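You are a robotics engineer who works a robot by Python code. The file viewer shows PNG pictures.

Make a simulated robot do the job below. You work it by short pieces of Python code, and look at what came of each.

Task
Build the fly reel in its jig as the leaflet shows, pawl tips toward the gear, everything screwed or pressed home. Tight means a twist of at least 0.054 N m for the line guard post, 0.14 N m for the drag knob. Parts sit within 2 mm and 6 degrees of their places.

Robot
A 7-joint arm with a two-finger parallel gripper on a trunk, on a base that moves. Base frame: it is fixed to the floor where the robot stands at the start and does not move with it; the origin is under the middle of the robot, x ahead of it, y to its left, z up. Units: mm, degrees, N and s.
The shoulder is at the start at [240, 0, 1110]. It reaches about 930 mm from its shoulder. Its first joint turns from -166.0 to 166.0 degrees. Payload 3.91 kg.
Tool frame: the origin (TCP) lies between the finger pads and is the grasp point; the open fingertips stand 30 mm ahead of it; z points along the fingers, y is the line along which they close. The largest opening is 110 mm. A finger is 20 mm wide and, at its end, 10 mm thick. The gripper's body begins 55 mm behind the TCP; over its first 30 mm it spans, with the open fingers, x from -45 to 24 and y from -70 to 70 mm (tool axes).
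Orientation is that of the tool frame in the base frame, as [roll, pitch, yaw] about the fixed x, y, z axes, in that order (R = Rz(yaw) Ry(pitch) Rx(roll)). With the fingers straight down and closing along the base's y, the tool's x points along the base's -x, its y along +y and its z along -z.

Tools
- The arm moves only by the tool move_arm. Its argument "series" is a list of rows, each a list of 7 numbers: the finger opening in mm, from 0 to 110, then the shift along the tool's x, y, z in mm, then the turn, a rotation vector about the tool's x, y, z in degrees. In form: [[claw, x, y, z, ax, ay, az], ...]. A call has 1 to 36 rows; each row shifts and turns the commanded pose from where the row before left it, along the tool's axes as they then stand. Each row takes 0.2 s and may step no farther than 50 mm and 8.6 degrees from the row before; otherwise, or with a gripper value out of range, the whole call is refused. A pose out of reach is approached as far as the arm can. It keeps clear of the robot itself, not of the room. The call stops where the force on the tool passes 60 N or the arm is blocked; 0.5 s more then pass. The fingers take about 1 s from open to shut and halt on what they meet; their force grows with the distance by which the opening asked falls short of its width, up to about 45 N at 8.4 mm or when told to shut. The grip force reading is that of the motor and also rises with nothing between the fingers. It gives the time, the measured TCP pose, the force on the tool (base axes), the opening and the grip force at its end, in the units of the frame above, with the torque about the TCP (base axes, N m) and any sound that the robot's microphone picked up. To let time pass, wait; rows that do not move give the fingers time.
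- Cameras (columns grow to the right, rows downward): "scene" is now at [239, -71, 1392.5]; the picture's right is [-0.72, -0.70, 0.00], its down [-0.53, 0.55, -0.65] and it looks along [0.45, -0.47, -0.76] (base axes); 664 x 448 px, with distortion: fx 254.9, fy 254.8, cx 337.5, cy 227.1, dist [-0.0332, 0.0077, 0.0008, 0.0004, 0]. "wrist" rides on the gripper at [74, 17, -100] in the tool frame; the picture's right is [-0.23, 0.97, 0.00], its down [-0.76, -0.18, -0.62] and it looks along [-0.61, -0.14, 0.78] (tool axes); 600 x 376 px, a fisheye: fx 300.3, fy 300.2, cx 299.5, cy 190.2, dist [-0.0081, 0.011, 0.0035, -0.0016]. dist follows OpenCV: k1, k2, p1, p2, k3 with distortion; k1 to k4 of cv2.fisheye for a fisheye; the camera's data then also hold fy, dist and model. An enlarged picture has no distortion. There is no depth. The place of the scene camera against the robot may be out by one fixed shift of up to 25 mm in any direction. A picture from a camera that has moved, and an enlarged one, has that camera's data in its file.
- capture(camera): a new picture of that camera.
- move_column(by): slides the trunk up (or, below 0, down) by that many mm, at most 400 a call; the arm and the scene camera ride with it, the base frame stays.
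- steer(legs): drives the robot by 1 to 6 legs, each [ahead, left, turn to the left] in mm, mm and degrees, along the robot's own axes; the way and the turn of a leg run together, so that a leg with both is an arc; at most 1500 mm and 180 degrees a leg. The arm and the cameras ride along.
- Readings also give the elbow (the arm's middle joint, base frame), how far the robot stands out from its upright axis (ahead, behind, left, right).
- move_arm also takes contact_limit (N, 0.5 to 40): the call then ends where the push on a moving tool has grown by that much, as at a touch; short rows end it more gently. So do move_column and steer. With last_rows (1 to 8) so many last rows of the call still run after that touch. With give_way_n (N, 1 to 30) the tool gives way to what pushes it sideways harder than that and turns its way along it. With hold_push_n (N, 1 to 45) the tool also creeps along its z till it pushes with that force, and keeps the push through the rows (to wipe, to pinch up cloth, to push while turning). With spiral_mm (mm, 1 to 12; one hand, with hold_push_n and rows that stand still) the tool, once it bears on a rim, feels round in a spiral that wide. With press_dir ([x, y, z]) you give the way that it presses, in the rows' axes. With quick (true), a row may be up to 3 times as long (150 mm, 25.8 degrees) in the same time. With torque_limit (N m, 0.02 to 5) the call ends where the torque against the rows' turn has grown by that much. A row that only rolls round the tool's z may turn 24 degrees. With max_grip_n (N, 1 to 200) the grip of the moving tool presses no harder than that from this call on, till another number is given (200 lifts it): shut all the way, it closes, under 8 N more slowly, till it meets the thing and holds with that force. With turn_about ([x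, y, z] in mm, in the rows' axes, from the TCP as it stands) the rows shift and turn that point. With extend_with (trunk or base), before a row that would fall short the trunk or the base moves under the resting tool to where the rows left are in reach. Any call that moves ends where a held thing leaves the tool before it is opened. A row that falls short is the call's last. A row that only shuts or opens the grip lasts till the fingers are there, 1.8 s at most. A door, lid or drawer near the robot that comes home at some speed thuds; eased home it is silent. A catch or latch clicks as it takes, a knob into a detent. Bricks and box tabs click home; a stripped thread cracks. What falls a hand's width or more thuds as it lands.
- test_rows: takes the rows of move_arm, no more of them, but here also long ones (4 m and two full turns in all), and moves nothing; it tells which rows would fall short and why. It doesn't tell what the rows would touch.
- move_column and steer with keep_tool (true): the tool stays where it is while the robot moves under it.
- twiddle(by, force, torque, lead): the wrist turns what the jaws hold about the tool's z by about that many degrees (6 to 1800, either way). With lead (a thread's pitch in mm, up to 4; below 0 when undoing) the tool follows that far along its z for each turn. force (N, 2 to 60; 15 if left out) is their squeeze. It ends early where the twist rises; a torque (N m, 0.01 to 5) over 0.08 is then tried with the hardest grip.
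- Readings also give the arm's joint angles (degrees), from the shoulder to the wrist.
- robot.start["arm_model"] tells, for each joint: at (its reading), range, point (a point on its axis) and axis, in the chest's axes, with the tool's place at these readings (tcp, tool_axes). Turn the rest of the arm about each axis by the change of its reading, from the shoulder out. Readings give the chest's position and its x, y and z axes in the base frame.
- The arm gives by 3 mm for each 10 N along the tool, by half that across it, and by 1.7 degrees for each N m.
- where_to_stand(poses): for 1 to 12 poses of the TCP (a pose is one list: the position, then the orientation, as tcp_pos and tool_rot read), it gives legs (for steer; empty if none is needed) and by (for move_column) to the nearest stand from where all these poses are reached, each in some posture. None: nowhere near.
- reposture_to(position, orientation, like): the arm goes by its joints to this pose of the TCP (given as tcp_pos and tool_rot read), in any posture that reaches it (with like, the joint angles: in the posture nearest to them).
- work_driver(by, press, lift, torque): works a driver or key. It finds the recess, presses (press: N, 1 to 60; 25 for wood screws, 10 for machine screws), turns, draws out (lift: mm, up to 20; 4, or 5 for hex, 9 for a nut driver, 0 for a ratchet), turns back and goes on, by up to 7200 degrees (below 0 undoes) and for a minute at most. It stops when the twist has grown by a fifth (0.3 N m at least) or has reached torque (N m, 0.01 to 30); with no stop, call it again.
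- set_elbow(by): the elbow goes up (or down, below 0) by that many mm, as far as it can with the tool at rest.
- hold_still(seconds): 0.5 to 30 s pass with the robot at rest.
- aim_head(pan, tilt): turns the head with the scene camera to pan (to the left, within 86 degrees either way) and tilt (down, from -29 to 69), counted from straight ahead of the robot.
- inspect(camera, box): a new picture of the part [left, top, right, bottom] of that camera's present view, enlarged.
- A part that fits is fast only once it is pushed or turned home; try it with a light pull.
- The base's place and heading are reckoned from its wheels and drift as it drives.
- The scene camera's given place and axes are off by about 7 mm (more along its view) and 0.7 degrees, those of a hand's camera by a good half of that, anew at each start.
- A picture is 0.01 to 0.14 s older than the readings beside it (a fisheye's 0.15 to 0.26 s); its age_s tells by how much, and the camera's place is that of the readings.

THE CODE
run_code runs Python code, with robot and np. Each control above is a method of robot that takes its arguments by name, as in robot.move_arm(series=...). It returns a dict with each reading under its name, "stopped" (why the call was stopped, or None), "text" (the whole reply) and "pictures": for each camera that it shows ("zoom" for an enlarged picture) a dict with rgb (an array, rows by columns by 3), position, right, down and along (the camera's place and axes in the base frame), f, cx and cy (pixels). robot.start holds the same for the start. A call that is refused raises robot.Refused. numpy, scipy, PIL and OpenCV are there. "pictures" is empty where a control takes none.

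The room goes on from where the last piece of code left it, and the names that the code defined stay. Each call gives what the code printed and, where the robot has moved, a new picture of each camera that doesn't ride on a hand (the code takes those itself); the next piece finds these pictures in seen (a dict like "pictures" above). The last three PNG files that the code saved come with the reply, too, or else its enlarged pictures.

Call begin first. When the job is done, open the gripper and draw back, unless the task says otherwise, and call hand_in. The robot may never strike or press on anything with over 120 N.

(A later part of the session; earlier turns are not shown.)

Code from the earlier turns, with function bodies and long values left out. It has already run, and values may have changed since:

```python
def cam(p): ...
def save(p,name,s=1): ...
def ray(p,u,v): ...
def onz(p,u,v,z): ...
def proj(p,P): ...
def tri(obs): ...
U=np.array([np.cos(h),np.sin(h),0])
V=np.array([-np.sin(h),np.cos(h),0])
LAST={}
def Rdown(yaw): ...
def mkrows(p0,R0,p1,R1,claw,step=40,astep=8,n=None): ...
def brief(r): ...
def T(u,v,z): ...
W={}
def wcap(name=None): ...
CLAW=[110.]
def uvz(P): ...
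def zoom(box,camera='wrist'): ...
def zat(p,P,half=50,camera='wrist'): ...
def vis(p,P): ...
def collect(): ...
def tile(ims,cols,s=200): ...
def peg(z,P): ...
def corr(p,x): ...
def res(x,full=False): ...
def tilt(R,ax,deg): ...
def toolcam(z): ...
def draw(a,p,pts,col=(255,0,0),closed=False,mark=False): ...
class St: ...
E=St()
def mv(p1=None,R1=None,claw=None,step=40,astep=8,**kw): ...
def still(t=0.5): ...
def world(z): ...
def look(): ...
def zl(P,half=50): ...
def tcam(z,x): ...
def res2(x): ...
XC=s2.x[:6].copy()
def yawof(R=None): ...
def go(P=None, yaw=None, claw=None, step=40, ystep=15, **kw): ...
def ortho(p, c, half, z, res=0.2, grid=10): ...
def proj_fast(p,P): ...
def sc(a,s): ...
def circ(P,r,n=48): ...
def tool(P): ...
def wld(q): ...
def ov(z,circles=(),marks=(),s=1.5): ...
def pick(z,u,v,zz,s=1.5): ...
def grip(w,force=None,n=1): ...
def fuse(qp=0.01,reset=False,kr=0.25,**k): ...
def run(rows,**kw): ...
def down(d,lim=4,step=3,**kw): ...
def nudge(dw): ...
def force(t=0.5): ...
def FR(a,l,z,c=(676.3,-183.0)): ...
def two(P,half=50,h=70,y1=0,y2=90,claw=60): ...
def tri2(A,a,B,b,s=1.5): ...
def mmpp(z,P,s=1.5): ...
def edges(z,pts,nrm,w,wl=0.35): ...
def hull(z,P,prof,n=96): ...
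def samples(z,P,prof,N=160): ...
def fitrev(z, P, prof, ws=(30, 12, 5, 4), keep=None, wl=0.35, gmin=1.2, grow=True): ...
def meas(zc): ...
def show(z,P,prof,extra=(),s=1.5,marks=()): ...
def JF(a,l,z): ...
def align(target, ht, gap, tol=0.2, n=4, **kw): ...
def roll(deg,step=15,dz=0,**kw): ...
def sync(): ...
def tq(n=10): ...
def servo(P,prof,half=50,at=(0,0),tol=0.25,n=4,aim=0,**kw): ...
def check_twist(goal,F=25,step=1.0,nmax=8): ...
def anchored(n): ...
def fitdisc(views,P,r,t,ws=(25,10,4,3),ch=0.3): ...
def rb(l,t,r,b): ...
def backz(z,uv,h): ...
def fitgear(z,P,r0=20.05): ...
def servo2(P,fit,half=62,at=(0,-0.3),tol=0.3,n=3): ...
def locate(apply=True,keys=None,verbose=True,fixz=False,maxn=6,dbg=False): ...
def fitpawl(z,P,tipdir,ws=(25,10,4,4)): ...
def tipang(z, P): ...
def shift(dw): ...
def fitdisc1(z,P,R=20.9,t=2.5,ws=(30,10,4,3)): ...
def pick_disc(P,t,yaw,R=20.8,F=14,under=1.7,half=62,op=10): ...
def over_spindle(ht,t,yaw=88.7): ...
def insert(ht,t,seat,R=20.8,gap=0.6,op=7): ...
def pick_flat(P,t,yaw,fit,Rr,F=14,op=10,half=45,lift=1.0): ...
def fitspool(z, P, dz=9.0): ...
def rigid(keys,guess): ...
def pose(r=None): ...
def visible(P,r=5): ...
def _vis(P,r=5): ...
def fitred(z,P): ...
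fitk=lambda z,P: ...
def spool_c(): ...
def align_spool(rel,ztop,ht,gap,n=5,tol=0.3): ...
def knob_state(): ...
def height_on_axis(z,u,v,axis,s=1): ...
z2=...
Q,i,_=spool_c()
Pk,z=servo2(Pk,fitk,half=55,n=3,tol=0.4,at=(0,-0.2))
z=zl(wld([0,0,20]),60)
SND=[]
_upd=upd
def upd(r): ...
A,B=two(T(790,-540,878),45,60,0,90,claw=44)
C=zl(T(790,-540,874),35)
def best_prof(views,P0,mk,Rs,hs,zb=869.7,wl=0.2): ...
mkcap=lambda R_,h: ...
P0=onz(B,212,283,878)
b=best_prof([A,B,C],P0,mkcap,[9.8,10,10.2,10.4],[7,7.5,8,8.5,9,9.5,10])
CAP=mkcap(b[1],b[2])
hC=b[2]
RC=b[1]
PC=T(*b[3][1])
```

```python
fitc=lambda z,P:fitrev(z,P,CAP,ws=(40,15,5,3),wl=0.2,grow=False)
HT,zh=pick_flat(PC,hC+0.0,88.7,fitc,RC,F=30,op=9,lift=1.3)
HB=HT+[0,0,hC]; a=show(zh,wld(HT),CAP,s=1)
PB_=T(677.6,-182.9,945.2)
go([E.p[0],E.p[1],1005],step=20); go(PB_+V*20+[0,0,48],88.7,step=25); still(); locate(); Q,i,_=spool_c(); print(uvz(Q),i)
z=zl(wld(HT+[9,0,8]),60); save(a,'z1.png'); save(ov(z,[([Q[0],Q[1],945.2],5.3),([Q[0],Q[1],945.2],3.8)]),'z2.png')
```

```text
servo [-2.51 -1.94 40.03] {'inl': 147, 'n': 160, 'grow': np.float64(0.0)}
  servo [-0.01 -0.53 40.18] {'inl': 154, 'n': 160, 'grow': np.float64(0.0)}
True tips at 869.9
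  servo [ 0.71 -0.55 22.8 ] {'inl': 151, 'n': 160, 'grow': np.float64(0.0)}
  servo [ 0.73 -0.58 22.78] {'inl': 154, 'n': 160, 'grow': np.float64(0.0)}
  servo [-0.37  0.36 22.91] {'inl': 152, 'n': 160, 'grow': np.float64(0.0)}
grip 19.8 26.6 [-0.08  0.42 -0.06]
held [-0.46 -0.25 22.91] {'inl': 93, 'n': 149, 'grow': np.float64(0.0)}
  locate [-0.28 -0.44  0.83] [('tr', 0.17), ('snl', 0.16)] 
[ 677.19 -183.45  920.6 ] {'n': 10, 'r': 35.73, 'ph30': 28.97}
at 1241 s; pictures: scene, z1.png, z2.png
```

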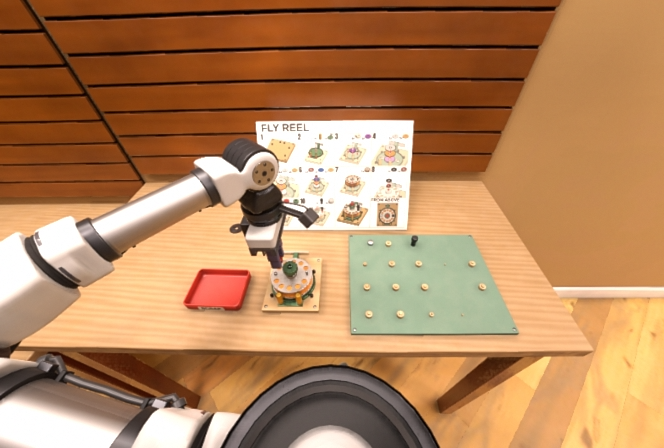

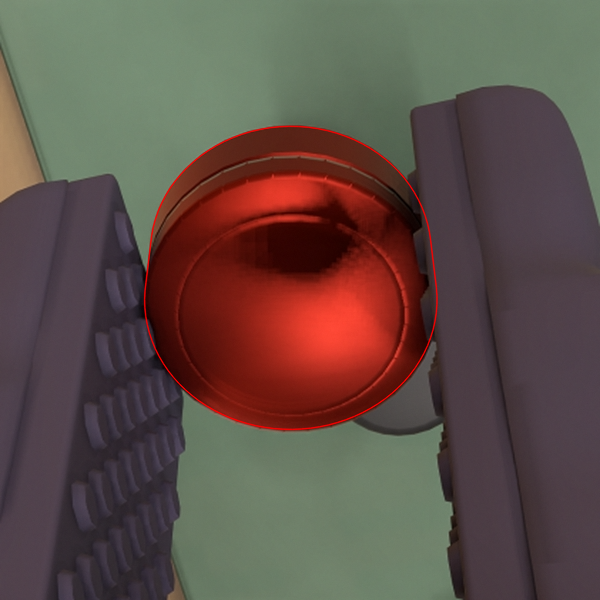

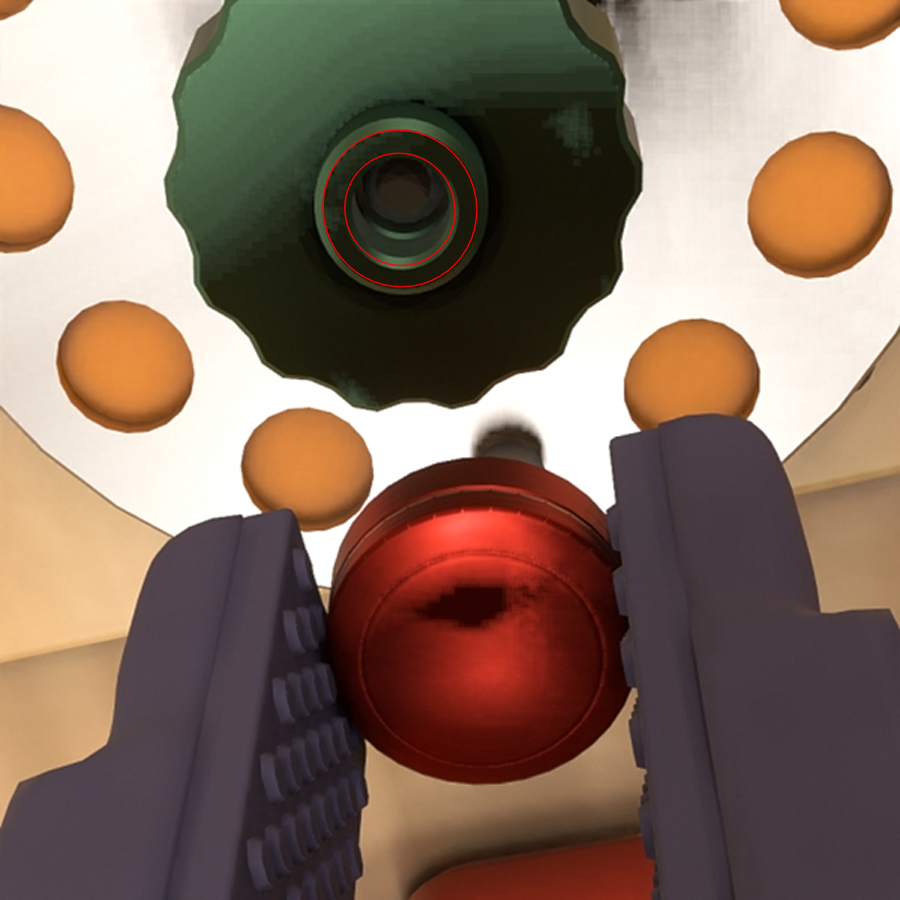

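```python
dsp=(pick(z,402,214,945.2)-Q)*[1,1,0]; print(uvz(dsp))
HT=HT+[-0.15,0.05,0.3]; HB=HT+[0,0,hC]
align_spool(dsp,945.2,HB,1.5,n=6)
r=down(9,4,1); print(bool(r['stopped']),force()); locate(); print('bottom',uvz(wld(HB)))
Q,i,_=spool_c(); print('err',uvz(Q+dsp-wld(HB))[:2])
z=zl(wld(HT),60); save(z,'z1.png',1.5)
```

```text
[-0.1   0.32  0.  ]
  err [  0.23 -21.78 -13.9 ] {'n': 10, 'r': 35.74, 'ph30': 28.97}
  err [-0.9   0.77 -0.04] {'n': 7, 'r': 35.93, 'ph30': 28.99}
  err [-0.52  0.17 -0.13] {'n': 7, 'r': 35.92, 'ph30': 28.95}
  err [ 0.49  0.2  -0.08] {'n': 7, 'r': 35.9, 'ph30': 28.96}
  err [ 0.32 -0.21  0.  ] {'n': 7, 'r': 35.74, 'ph30': 28.96}
  err [-0.06 -0.34 -0.13] {'n': 7, 'r': 35.83, 'ph30': 28.97}
  err [-0.02 -0.23 -0.11] {'n': 7, 'r': 35.84, 'ph30': 28.99}
!! heard: snap
True [-0.69  0.1   0.25]
  locate [-0.27  0.39  1.69] [('nr', 0.34), ('fr', 0.13), ('tr', 0.17), ('sfr', 0.18)] 
bottom [ 676.86 -183.24  941.  ]
err [0.11 0.47]
at 1252 s; pictures: scene, z1.png
```

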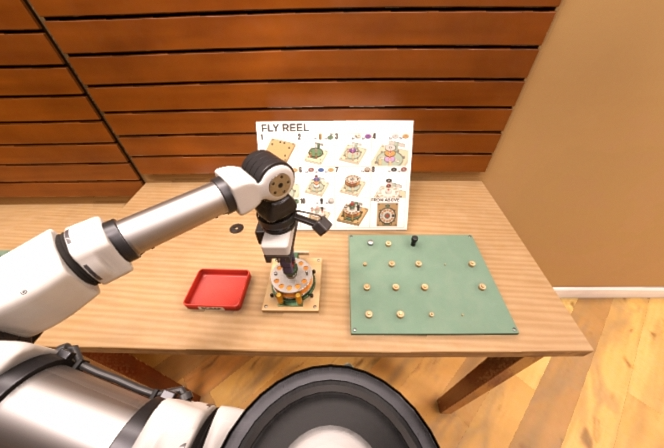

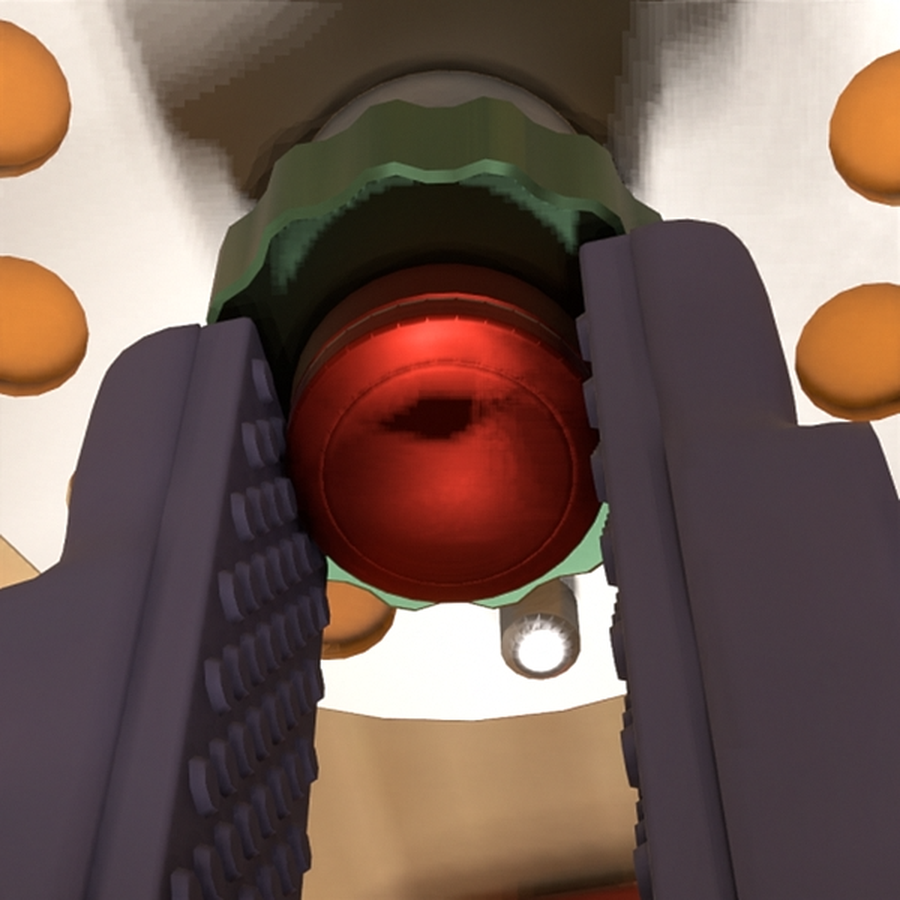

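```python
def press(Fn,n=10):
    r=run([[CLAW[0],0,0,0,0,0,0]]*n,hold_push_n=Fn); still(); locate(verbose=False); print('press',Fn,r['mean force'],force(),'tcp z',round(E.p[2],2)); return r
def unload():
    for k in range(6):
        f=force()
        if f[2]<1.0: break
        nudge([0,0,max(0.6,f[2]*0.3)])
    return force()
z0=E.p[2]; print(z0)
press(10); press(20)
print('unloaded',unload()); locate(verbose=False); print(uvz(wld(HB)))
z=zl(wld(HT),60); save(z,'z1.png',1.5)
for k in range(4):
    nudge([0,0,0.6]); f=force(1.0); locate(verbose=False); print('pull',f,round(wld(HB)[2],2))
    if f[2]<-1.2: break
```

```text
972.7087101809161
press 10 [-0.16, 0.13, 9.38] [-0.07 -0.24  9.56] tcp z 972.17
press 20 [-0.23, 0.34, 18.4] [-0.36  0.28 19.04] tcp z 971.0
unloaded [-0.24  0.1  -0.24]
[ 676.81 -182.88  940.63]
pull [-0.12  0.27 -3.44] 939.45
at 1264 s; pictures: scene, z1.png
```

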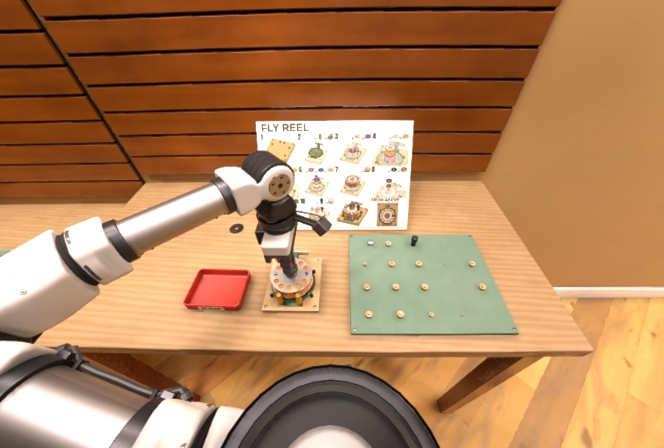

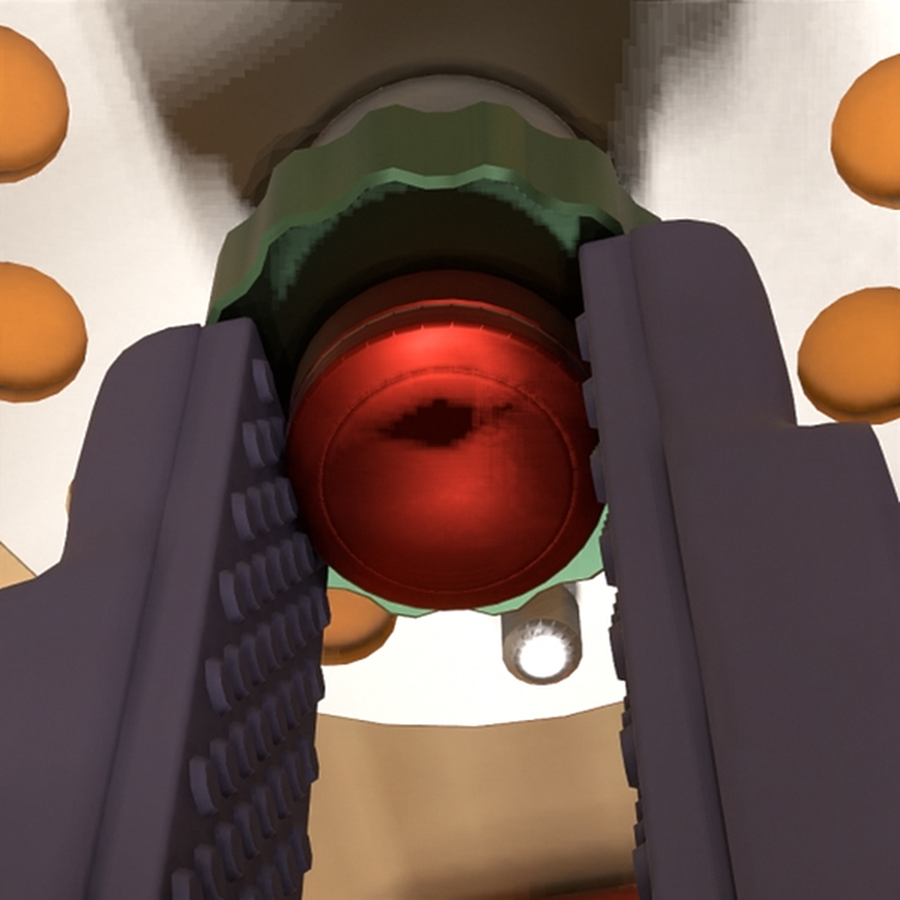

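```python
for k in range(4):
    nudge([0,0,-0.7]); f=force(); print(f)
    if f[2]>-0.5: break
grip(28); go(E.p+[0,0,12],step=5); go([E.p[0],E.p[1],1010],step=20); go(T(677,-183,1010),88.7,claw=60); still(); locate()
Q,i,zg=spool_c(); print(uvz(Q),i); z=zl(T(677,-183,920),90); save(z,'z1.png',1.5); zg=z
print(uvz(onz(corr(W['b'],XC),370/1.5,340/1.5,897)))
A,B=two(T(799,-502,890),50,65,0,90,claw=44); save(np.hstack([A['rgb'],B['rgb']]),'z2.png')
go(E.p+[0,0,25]); go(T(735,-502,975),0); still(); C=zl(T(799,-502,885),40); save(C,'z3.png')
```

```text
[-0.32  0.1  -3.64]
[-0.08  0.36 -0.67]
[0.51 0.12 2.39]
  locate [-1.04  0.15 -0.05] [('fr', 0.07), ('tr', 0.02), ('sfr', 0.07)] 
[ 677.25 -182.98  920.6 ] {'n': 9, 'r': 35.66, 'ph30': 29.08}
[ 791.28 -492.66  897.  ]
at 1283 s; pictures: scene, z1.png, z2.png, z3.png
```

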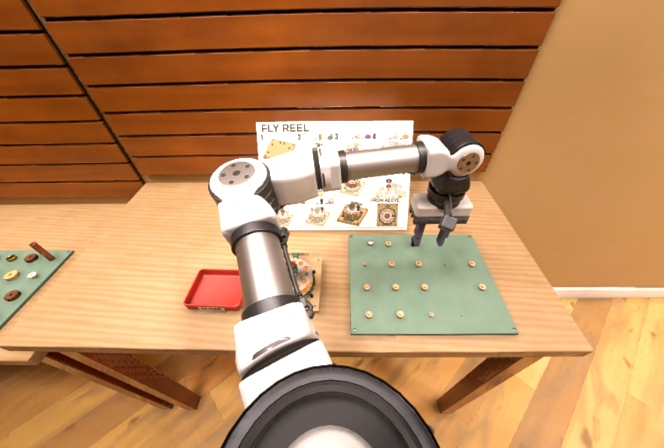

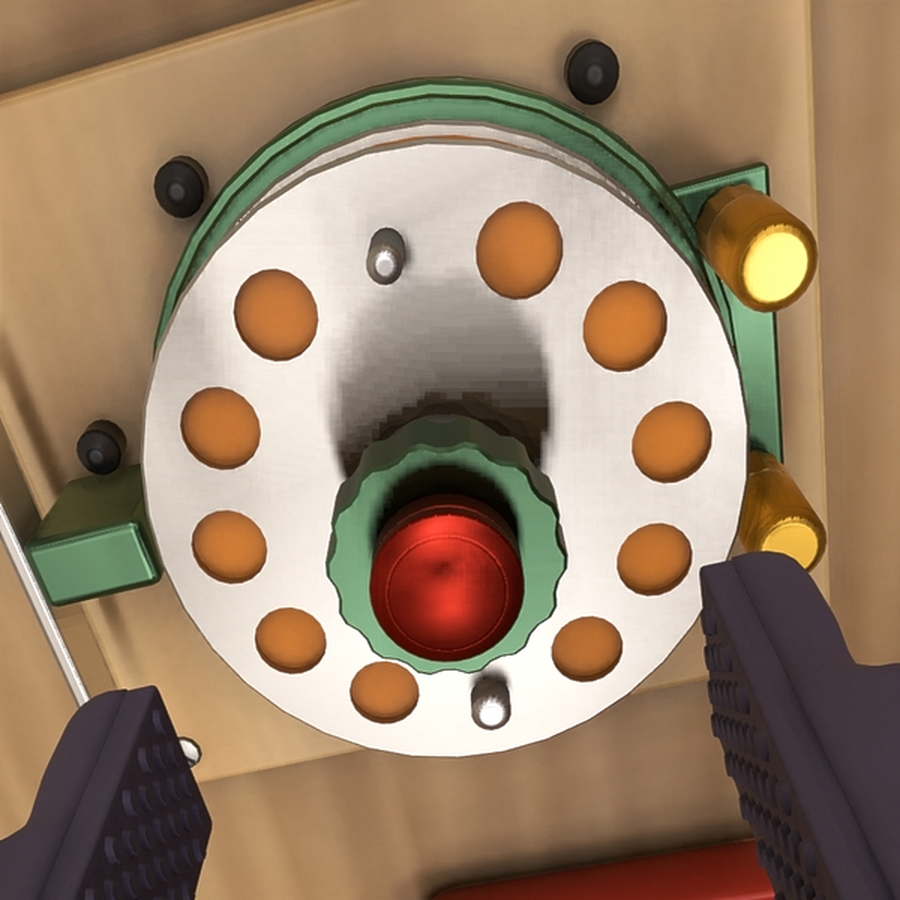

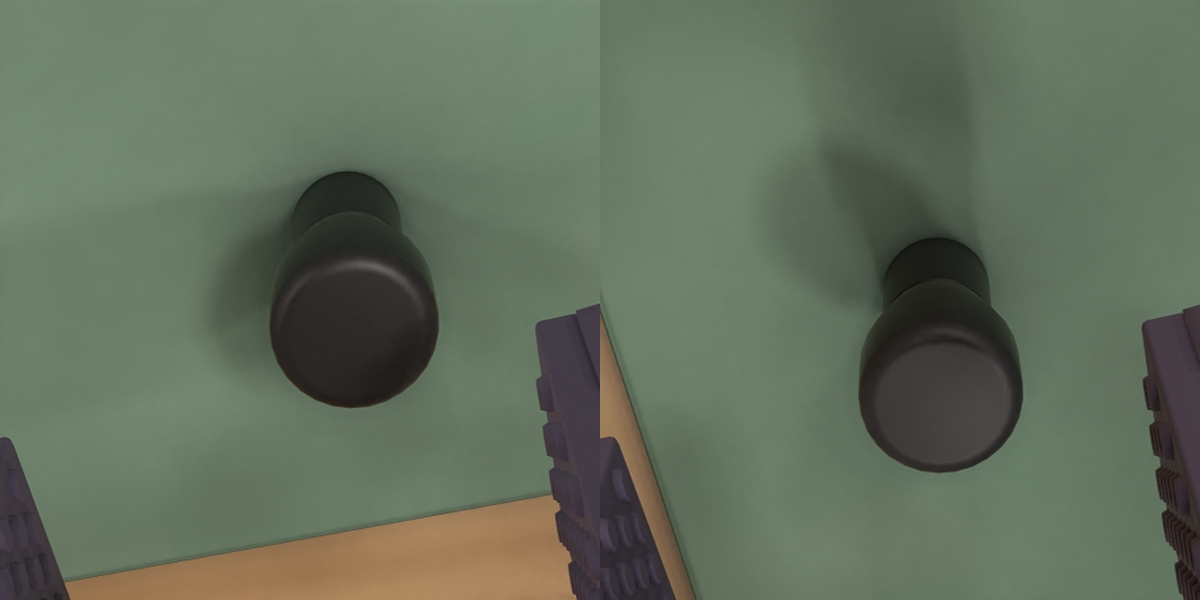

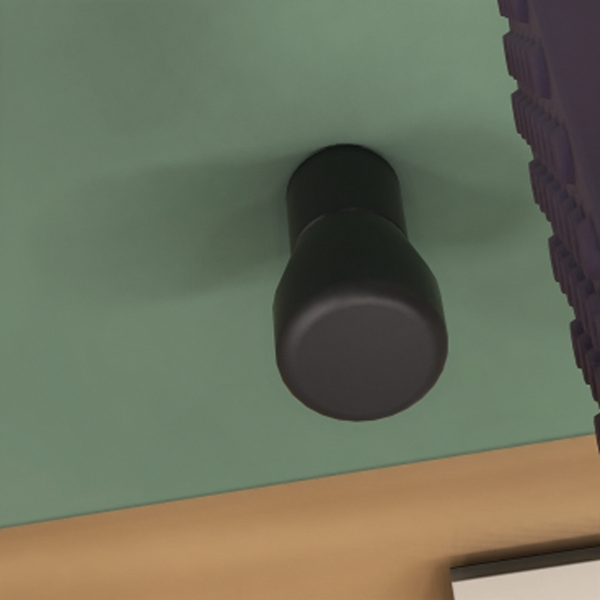

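```python
P0=tri2(A,(353,334),B,(340,401),1)
print('head',169*mmpp(A,P0-[0,0,2],1),'stem',108*mmpp(A,P0-[0,0,26],1))
mkh=lambda R_,h:[(R_-2,0),(R_-0.6,-0.7),(R_,-2.2),(R_,-9),(5.6,-h)]
def keeph(S,uv): return (S[:,2]>-9.5)|(S[:,2]<S[:,2].min()+0.05)
res=[]
for R_ in (7.7,7.85,8,8.15,8.3):
    for h in (26,27,28,29,30,31,32):
        o=[fitrev(Z,[P0[0],P0[1],869.7+h],mkh(R_,h),ws=(40,15,6,3),wl=1,grow=False,keep=keeph) for Z in(A,B,C)]
        res.append((sum(i['inl'] for _,i in o),R_,h,[q for q,_ in o]))
res.sort(key=lambda a:-a[0]); print([a[:3] for a in res[:5]],[uvz(q) for q in res[0][3]])
_,RH,hH,qs=res[0]; HAND=mkh(RH,hH); PH=qs[1]
save(np.hstack([show(Z,q,HAND,s=1) for Z,q in zip((B,C),qs[1:])]),'t.png')
```

```text
[ 796.52 -496.57  900.92] [0.84, 0.84]
head 16.647024831888597 stem 11.892336776220034
[(325, 8.3, 32), (238, 8.3, 31), (223, 8.15, 32), (219, 8.3, 30), (200, 8, 32)] [array([ 797.32, -496.  ,  901.7 ]), array([ 795.8 , -496.89,  901.7 ]), array([ 795.66, -495.52,  901.7 ])]
at 1283 s; pictures: t.png
```

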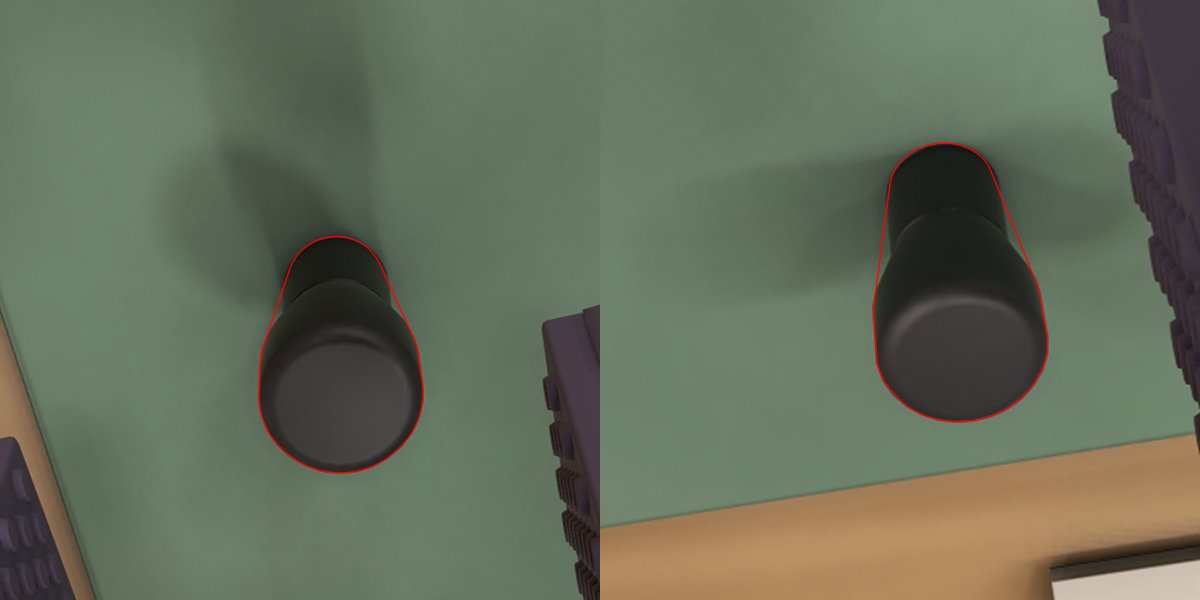

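```python
HAND=[(RH-2,0),(RH-0.6,-0.7),(RH,-2.2),(RH,-9),(5.9,-hH+0.4),(5.5,-hH)]
fith=lambda z,P:fitrev(z,P,HAND,ws=(30,12,5,3),wl=1,grow=False,keep=keeph)
go([PH[0],PH[1],975],88.7,claw=28); go([PH[0],PH[1],940],88.7,step=15); PH,z=servo2(PH,fith,half=50,n=2,tol=0.8)
go([E.p[0],E.p[1],PH[2]+13],step=7,contact_limit=3); PH,z=servo2(PH,fith,half=55,n=4,tol=0.35,at=(0,-0.2)); HT=tool(PH)
grip(21); grip(0,30); print(LAST['gripper_width'],LAST['finger_force'],force())
go(E.p+[0,0,20],step=4); go([E.p[0],E.p[1],1010],step=20)
PHp=T(676.6,-218.9,924.6)
go(PHp+V*4+[0,0,45+22],88.7,step=25); still(); locate(); Q,i,_=spool_c(); print(uvz(Q),i)
z=zl(wld(HT+[2,0,22]),50); Ph,info=fith(z,wld(HT)); print(tool(Ph),info)
save(show(z,wld(HT),HAND,[(PHp,1)]),'z1.png')
```

```text
servo [-1.39 -1.27 38.38] {'inl': 106, 'n': 120, 'grow': np.float64(0.0)}
  servo [-0.42 -0.27 38.77] {'inl': 112, 'n': 121, 'grow': np.float64(0.0)}
  servo [ 0.58 -0.29 13.03] {'inl': 95, 'n': 117, 'grow': np.float64(0.0)}
  servo [ 0.48 -0.32 13.04] {'inl': 97, 'n': 117, 'grow': np.float64(0.0)}
  servo [ 0.43 -0.37 13.05] {'inl': 97, 'n': 117, 'grow': np.float64(0.0)}
  servo [-0.34  0.03 12.77] {'inl': 97, 'n': 116, 'grow': np.float64(0.0)}
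15.3 28.6 [-0.09 -0.04  0.32]
  locate [-1.23 -0.96  1.45] [('nr', 0.24), ('fr', 0.14), ('tr', 0.14), ('snr', 0.1), ('sfr', 0.11)] 
[ 677.34 -182.61  920.6 ] {'n': 6, 'r': 36.05, 'ph30': 29.13}
[-0.33 -0.14 12.77] {'inl': 50, 'n': 80, 'grow': np.float64(0.0)}
at 1302 s; pictures: scene, z1.png
```

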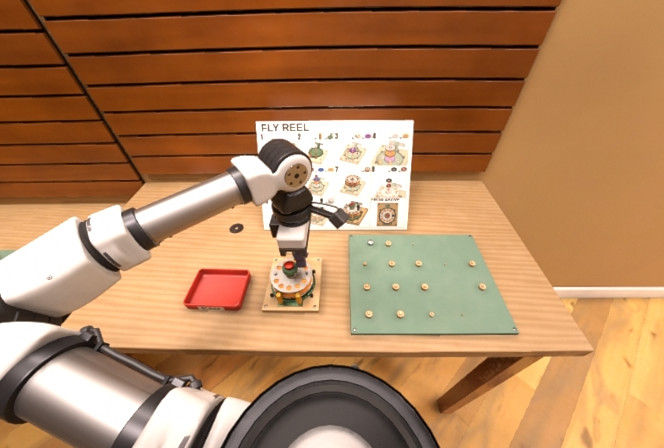

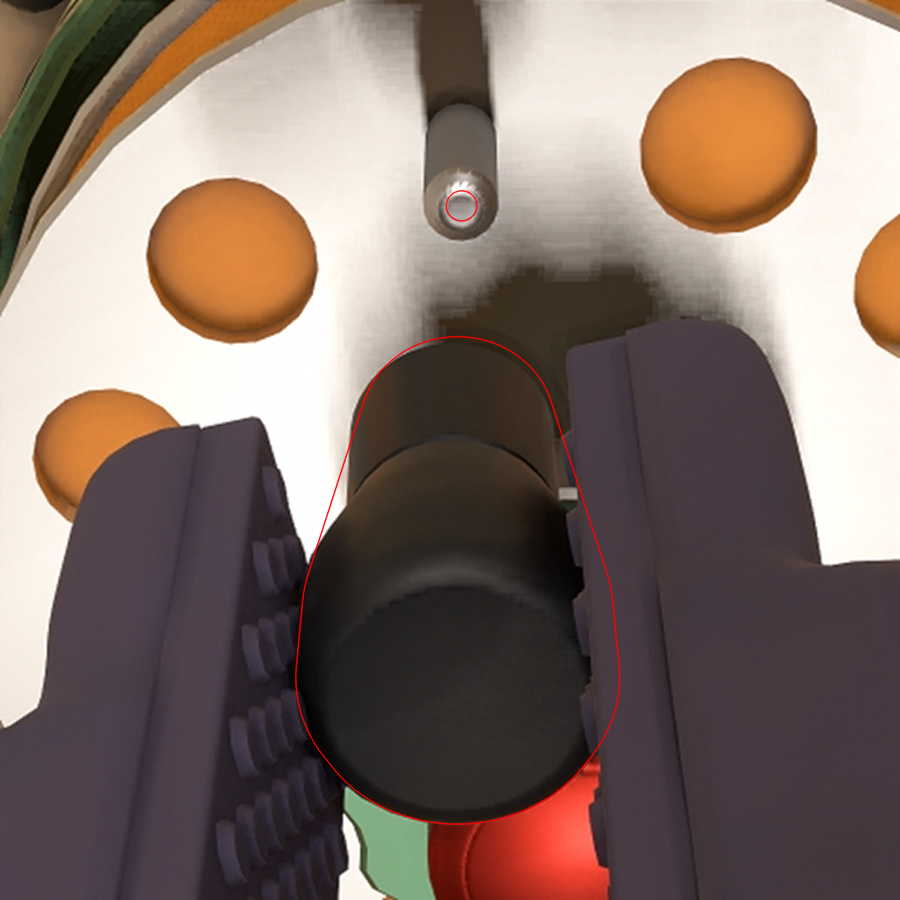

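```python
PHp=pick(z,461,208,924.6); HB=np.array([-0.4,-0.25,HT[2]+hH])
align(PHp,HB,1.5,n=7,tol=0.3,verbose=False)
for k in range(3):
    r=down(wld(HB)[2]-909,4+2*k,1); f=force(); locate(verbose=False); print(bool(r['stopped']),f,LAST['torque'],'bottom',uvz(wld(HB)),'err',uvz(PHp-wld(HB))[:2])
    if wld(HB)[2]<914.5 or wld(HB)[2]>924.2: break
z=zl(wld(HT+[2,0,18]),55); save(show(z,wld(HT),HAND),'z1.png')
```

```text
align err [ 0.35 -0.51  0.08]
True [-0.69 -0.62  1.18] [-0.1, 0.0, -0.03] bottom [ 676.1  -219.56  922.71] err [0.54 0.83]
!! heard: snap
True [-0.48 -1.49  3.19] [-0.02, 0.02, -0.03] bottom [ 676.93 -218.95  911.17] err [-0.29  0.22]
at 1317 s; pictures: scene, z1.png
```

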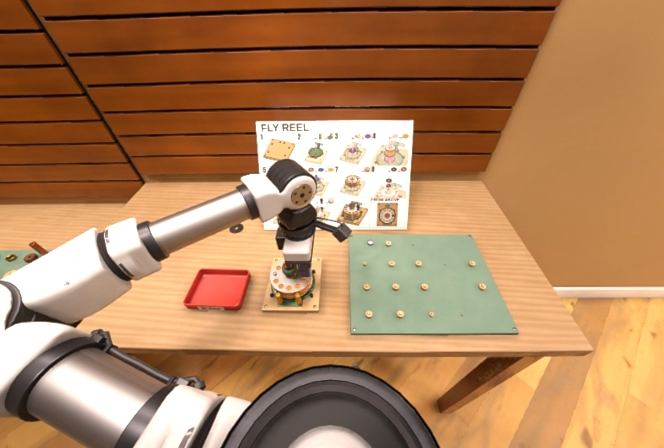

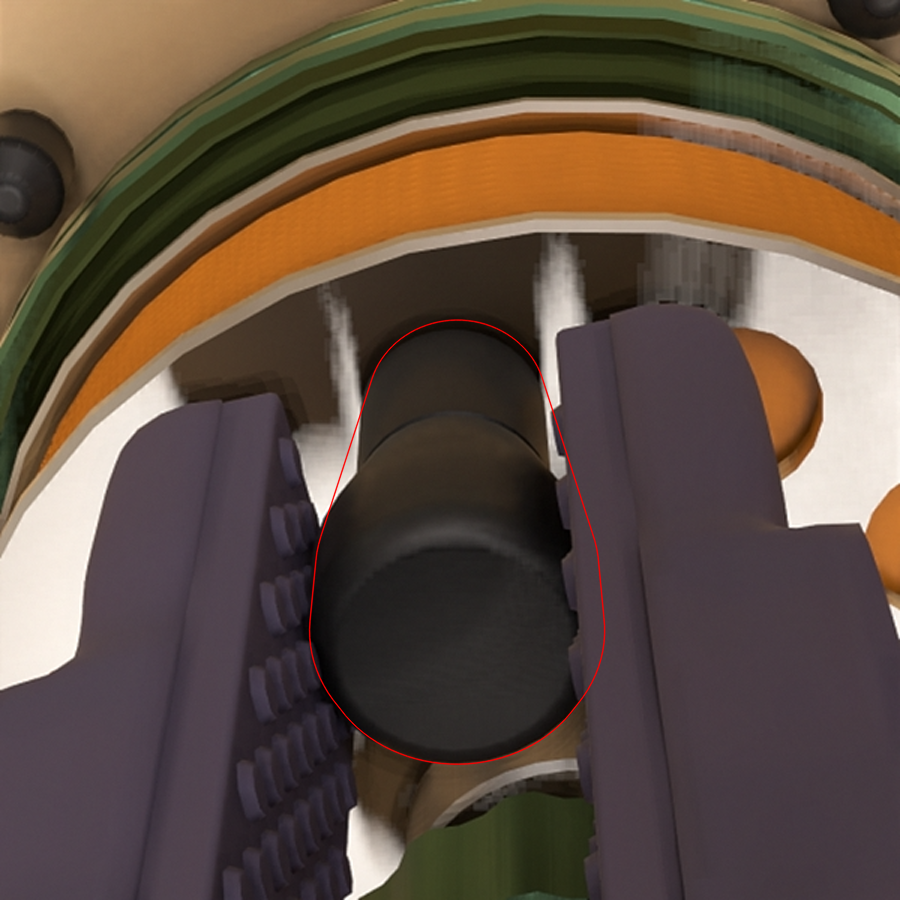

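```python
press(12); print('unloaded',unload())
def pulltest():
    for k in range(4):
        f=force(1.0); print('pull',f)
        if f[2]<-0.9: break
        nudge([0,0,0.55])
    for k in range(4):
        if f[2]>-0.4: break
        nudge([0,0,-0.55]); f=force(); print('back',f)
pulltest()
grip(24); go(E.p+[0,0,22],step=6); go([E.p[0],E.p[1],1010],step=20); go(T(677,-183,1010),88.7,claw=60); still(); locate()
Q,i,zg=spool_c(); print(uvz(Q),i); z=zl(T(677,-183,920),90); save(z,'z1.png',1.5); zg=z
A,B=two(T(800,-381,878),45,60,0,90,claw=40); save(np.hstack([A['rgb'],B['rgb']]),'z2.png')
go(E.p+[0,0,25]); go(T(740,-381,965),0); still(); C=zl(T(800,-381,875),35); save(C,'z3.png')
```

```text
press 12 [-1.49, -3.56, 10.58] [-1.87 -3.8  12.5 ] tcp z 955.55
unloaded [-0.66 -1.95  0.34]
pull [-0.9  -2.38  0.39]
pull [-0.82 -2.23  0.68]
pull [-0.74 -1.14 -0.61]
pull [-0.1  -0.15 -1.39]
back [ 0.31  0.1  -1.26]
back [ 0.21  0.22 -0.37]
  locate [-0.04 -0.73  0.17] [('fr', 0.06), ('tr', 0.12), ('sfr', 0.06)] 
[ 676.73 -181.76  920.6 ] {'n': 8, 'r': 35.8, 'ph30': 0.24}
at 1347 s; pictures: scene, z1.png, z2.png, z3.png
```

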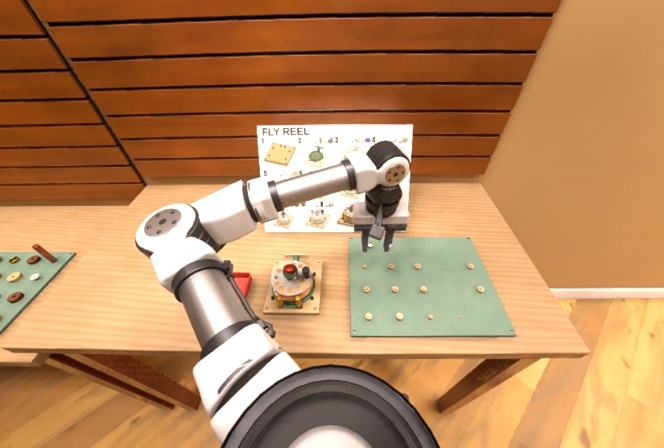

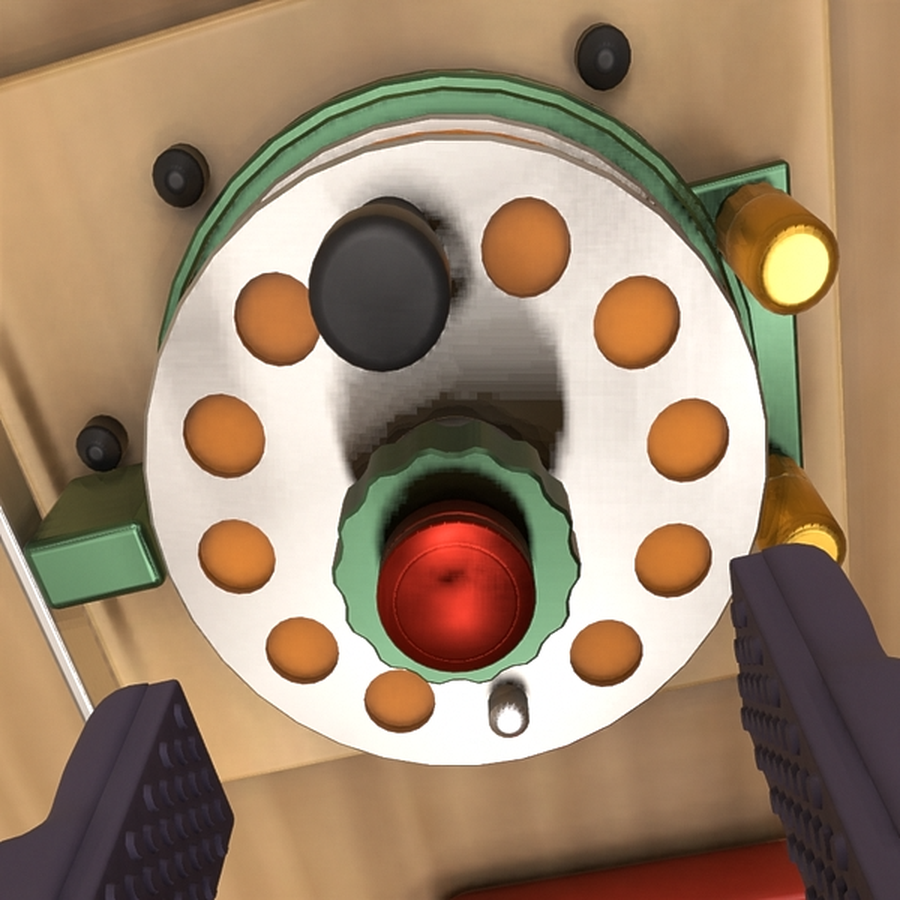

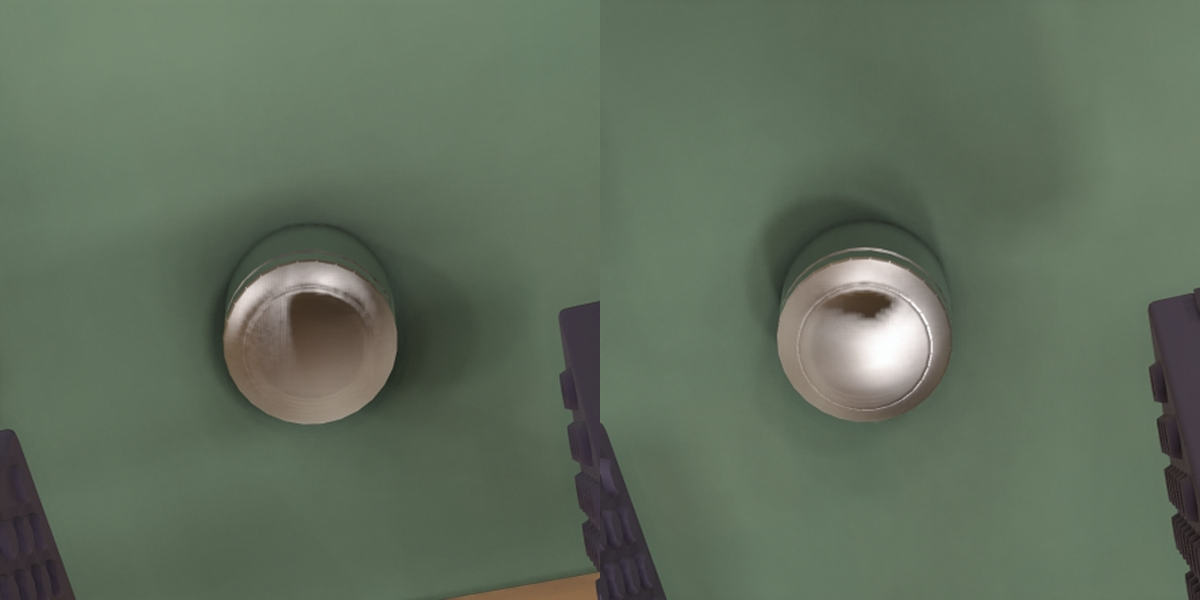

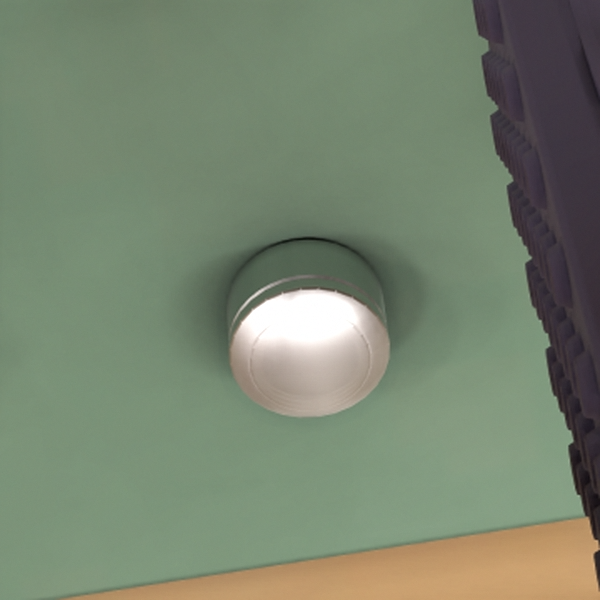

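```python
P0=tri2(A,(310.5,342),B,(264.5,340.5),1); RW=175*mmpp(A,P0,1)/2; print(RW)
for Z,c in((A,(310.5,342)),(C,(309.5,352))):
    Pq=onz(Z,*c,P0[2])
    for h in(8,9,10,11): print(h,proj_fast(Z,circ(Pq-[0,0,h],RW-0.2))[:,1].min(),end=' | ')
    print()
fitw=lambda z,P:fitrev(z,P,[(RW,0),(RW,-0.01)],ws=(40,12,5,3),wl=0.5,grow=False)
for Z in(A,B,C): q,i=fitw(Z,P0); print(uvz(q),i)
```

```text
[ 802.92 -380.17  878.71] [0.64, 0.64]
7.965901077921265
8 225.41604624394938 | 9 221.4606410535962 | 10 217.54210900927194 | 11 213.6599368939261 | 
8 241.89704011563026 | 9 236.50232402523244 | 10 231.14502818003348 | 11 225.82476457952447 | 
[ 802.45 -380.57  878.71] {'inl': 129, 'n': 160, 'grow': np.float64(0.0)}
[ 803.5  -379.69  878.71] {'inl': 121, 'n': 160, 'grow': np.float64(0.0)}
[ 803.52 -380.45  878.71] {'inl': 100, 'n': 160, 'grow': np.float64(0.0)}
at 1347 s; pictures: none, as the robot has not moved
```

```python
RW=7.9; hW=8.7
HT,zh=pick_flat(T(803,-380.2,878.4),hW,88.7,fitw,RW,F=30,op=10,lift=1.3)
HB=HT+[0,0,hW]; a=ov(zh,[(wld(HT),RW),(wld(HB),RW-0.2,(0,0,255))],s=1)
PWp=T(676.6,-146.2,918.7)
go([E.p[0],E.p[1],1010],step=20); go([PWp[0],PWp[1],1010],268.7,step=25); go(PWp-V*2+[0,0,31+36],268.7,step=15); still(); locate(dbg=True); Q,i,_=spool_c(); print(uvz(Q),i,LAST['joint angles'])
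z=zl(wld(HT+[4,0,12]),50); save(a,'z1.png'); save(ov(z,[(PWp,1.7),(wld(HT),RW),(wld(HB),RW-0.2,(0,0,255))]),'z2.png')
```

```text
servo [-0.84 -0.25 40.38] {'inl': 137, 'n': 157, 'grow': np.float64(0.0)}
  servo [-0.25 -0.75 40.35] {'inl': 142, 'n': 160, 'grow': np.float64(0.0)}
True tips at 870.2
  servo [-0.36 -1.59 22.6 ] {'inl': 121, 'n': 145, 'grow': np.float64(0.0)}
  servo [ 0.1  -0.11 22.56] {'inl': 125, 'n': 146, 'grow': np.float64(0.0)}
grip 15.5 27.1 [0.19 0.15 0.05]
held [-0.13 -0.39 22.56] {'inl': 91, 'n': 141, 'grow': np.float64(0.0)}
  locate [-0.34 -0.74  0.72] [('nl', 0.05), ('fl', 0.22), ('tl', 0.23), ('snl', 0.39), ('sfl', 0.05)] [('tr', 49, 3.34), ('sfr', 155, 0.34)]
[ 676.9 -181.8  920.6] {'n': 5, 'r': 35.93, 'ph30': 0.44} [-87.6, 107.7, 85.6, 127.3, 73.1, 82.7, -127.8]
at 1370 s; pictures: scene, z1.png, z2.png
```

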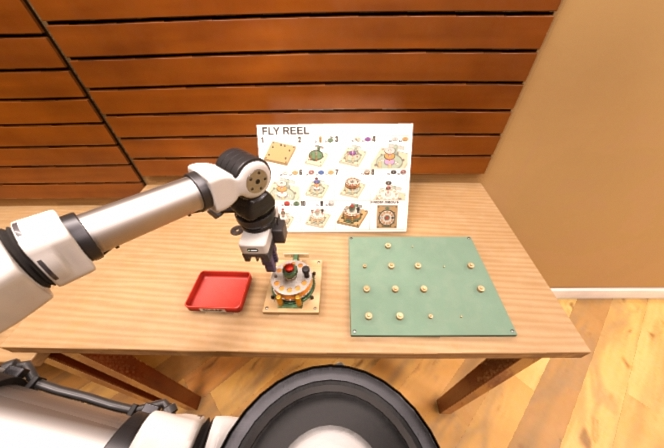

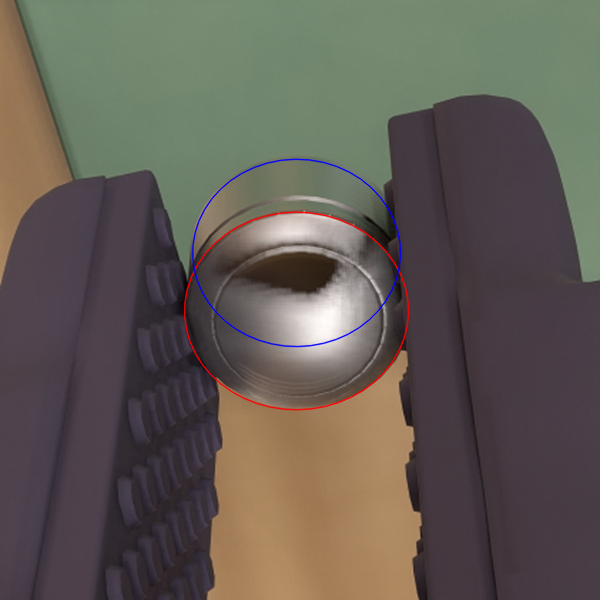

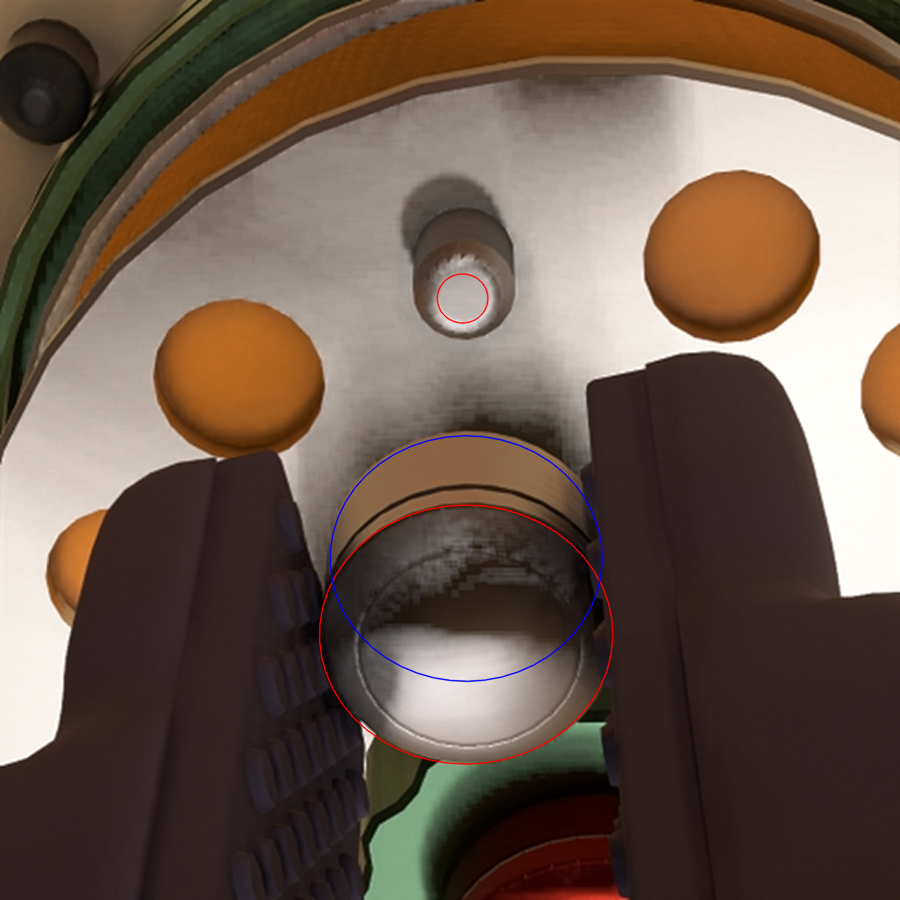

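```python
PWp=pick(z,463,297,918.7); HB=np.array([-0.2,-0.27,HT[2]+hW+0.3])
align(PWp,HB,1.5,n=7,tol=0.3,verbose=False)
for k in range(3):
    r=down(wld(HB)[2]-908.5,4+2*k,1); f=force(); locate(verbose=False); print(bool(r['stopped']),f,LAST['torque'],'bottom',uvz(wld(HB)),'err',uvz(PWp-wld(HB))[:2])
    if wld(HB)[2]<913 or wld(HB)[2]>918.3: break
z=zl(wld(HT+[2,0,8]),55); save(ov(z,[(wld(HT),RW)]),'z1.png')
```

```text
align err [-0.19 -0.58 -0.68]
True [ 0.18 -0.33  0.5 ] [-0.04, 0.02, -0.02] bottom [ 676.92 -145.68  916.13] err [-0.24 -0.46]
!! heard: snap
False [-0.18 -0.24  2.9 ] [-0.05, 0.07, -0.03] bottom [ 676.46 -146.75  909.72] err [0.22 0.61]
at 1384 s; pictures: scene, z1.png
```

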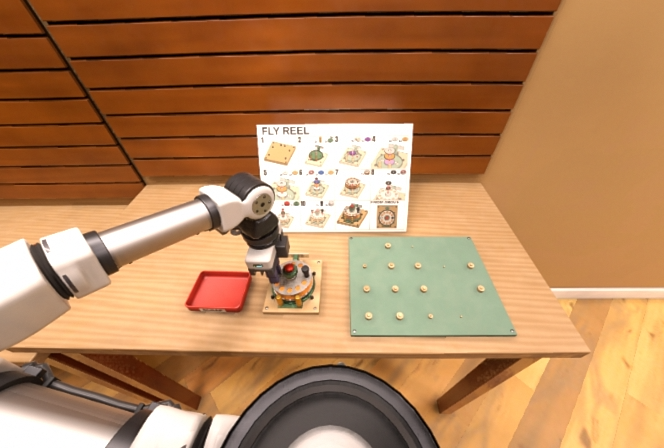

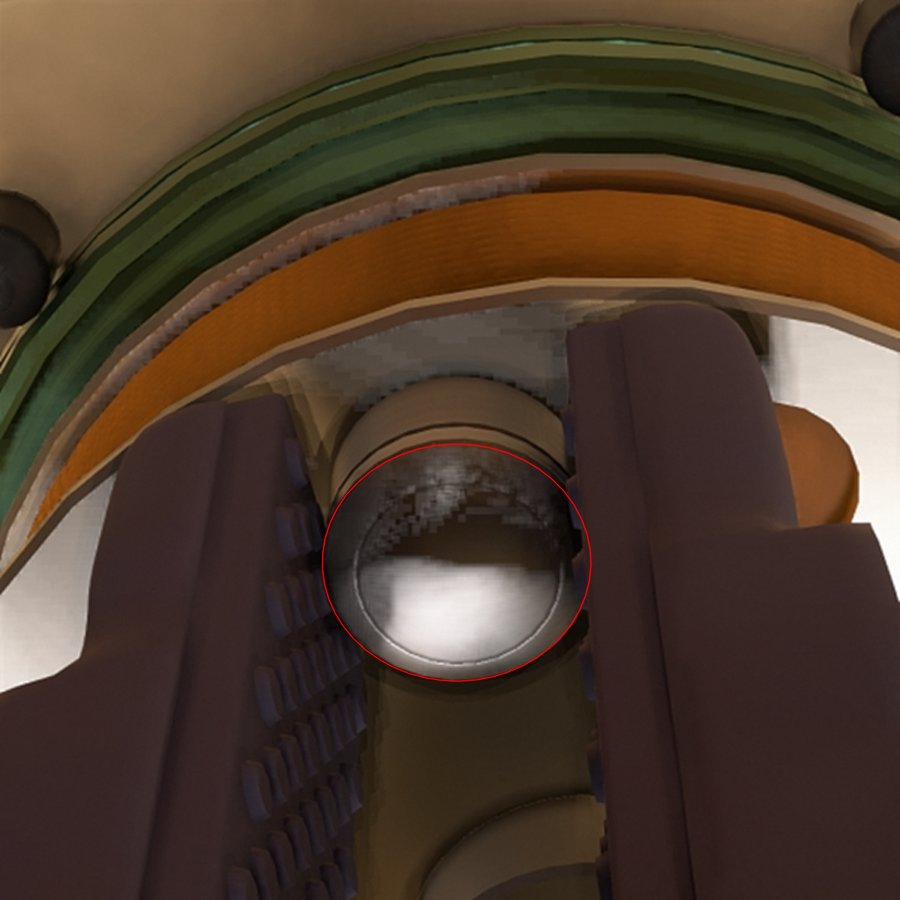

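```python
press(9); print('unloaded',unload()); pulltest()
grip(23); go(E.p+[0,0,14],step=5); go([E.p[0],E.p[1],1015],step=15)
FV=[]
for y in (180,0):
    dv=U*np.cos(np.radians(y))+V*np.sin(np.radians(y))
    go(T(677,-183.4,1030)+dv*22,y,claw=110); still(); locate(dbg=True,maxn=10); Q,i,_=spool_c(); print(uvz(Q),i)
    FV.append(zl(T(680,-183,900),105))
save(np.rot90(FV[1]['rgb'],2).copy(),'z1.png',1.5); save(FV[0],'z2.png',1.5)
save(np.hstack([ortho(f,(680,-183.4),75,880.5,0.2) for f in FV]),'z3.png')
```

```text
press 9 [-0.99, -1.01, 8.58] [-0.91 -1.22 10.43] tcp z 941.57
unloaded [-1.06 -2.32  0.43]
pull [-1.31 -2.39  0.11]
pull [-0.55 -0.68 -1.26]
back [-0.43 -0.23 -0.35]
  locate [-0.27 -0.19  1.6 ] [('fl', 0.35), ('snr', 0.29), ('snl', 0.14)] [('nr', 83, 0.02), ('nl', 86, -4.71)]
[ 677.36 -182.17  920.6 ] {'n': 4, 'r': 36.0, 'ph30': 0.43}
  locate [-0.02  0.29  0.44] [('tl', 0.09), ('sfl', 0.12), ('sfr', 0.15)] [('nr', 107, -0.51), ('fr', 59, -0.72), ('fl', 76, 0.1), ('tr', 84, -0.59)]
[ 676.36 -182.24  920.6 ] {'n': 10, 'r': 35.74, 'ph30': 0.58}
at 1405 s; pictures: scene, z1.png, z2.png, z3.png
```

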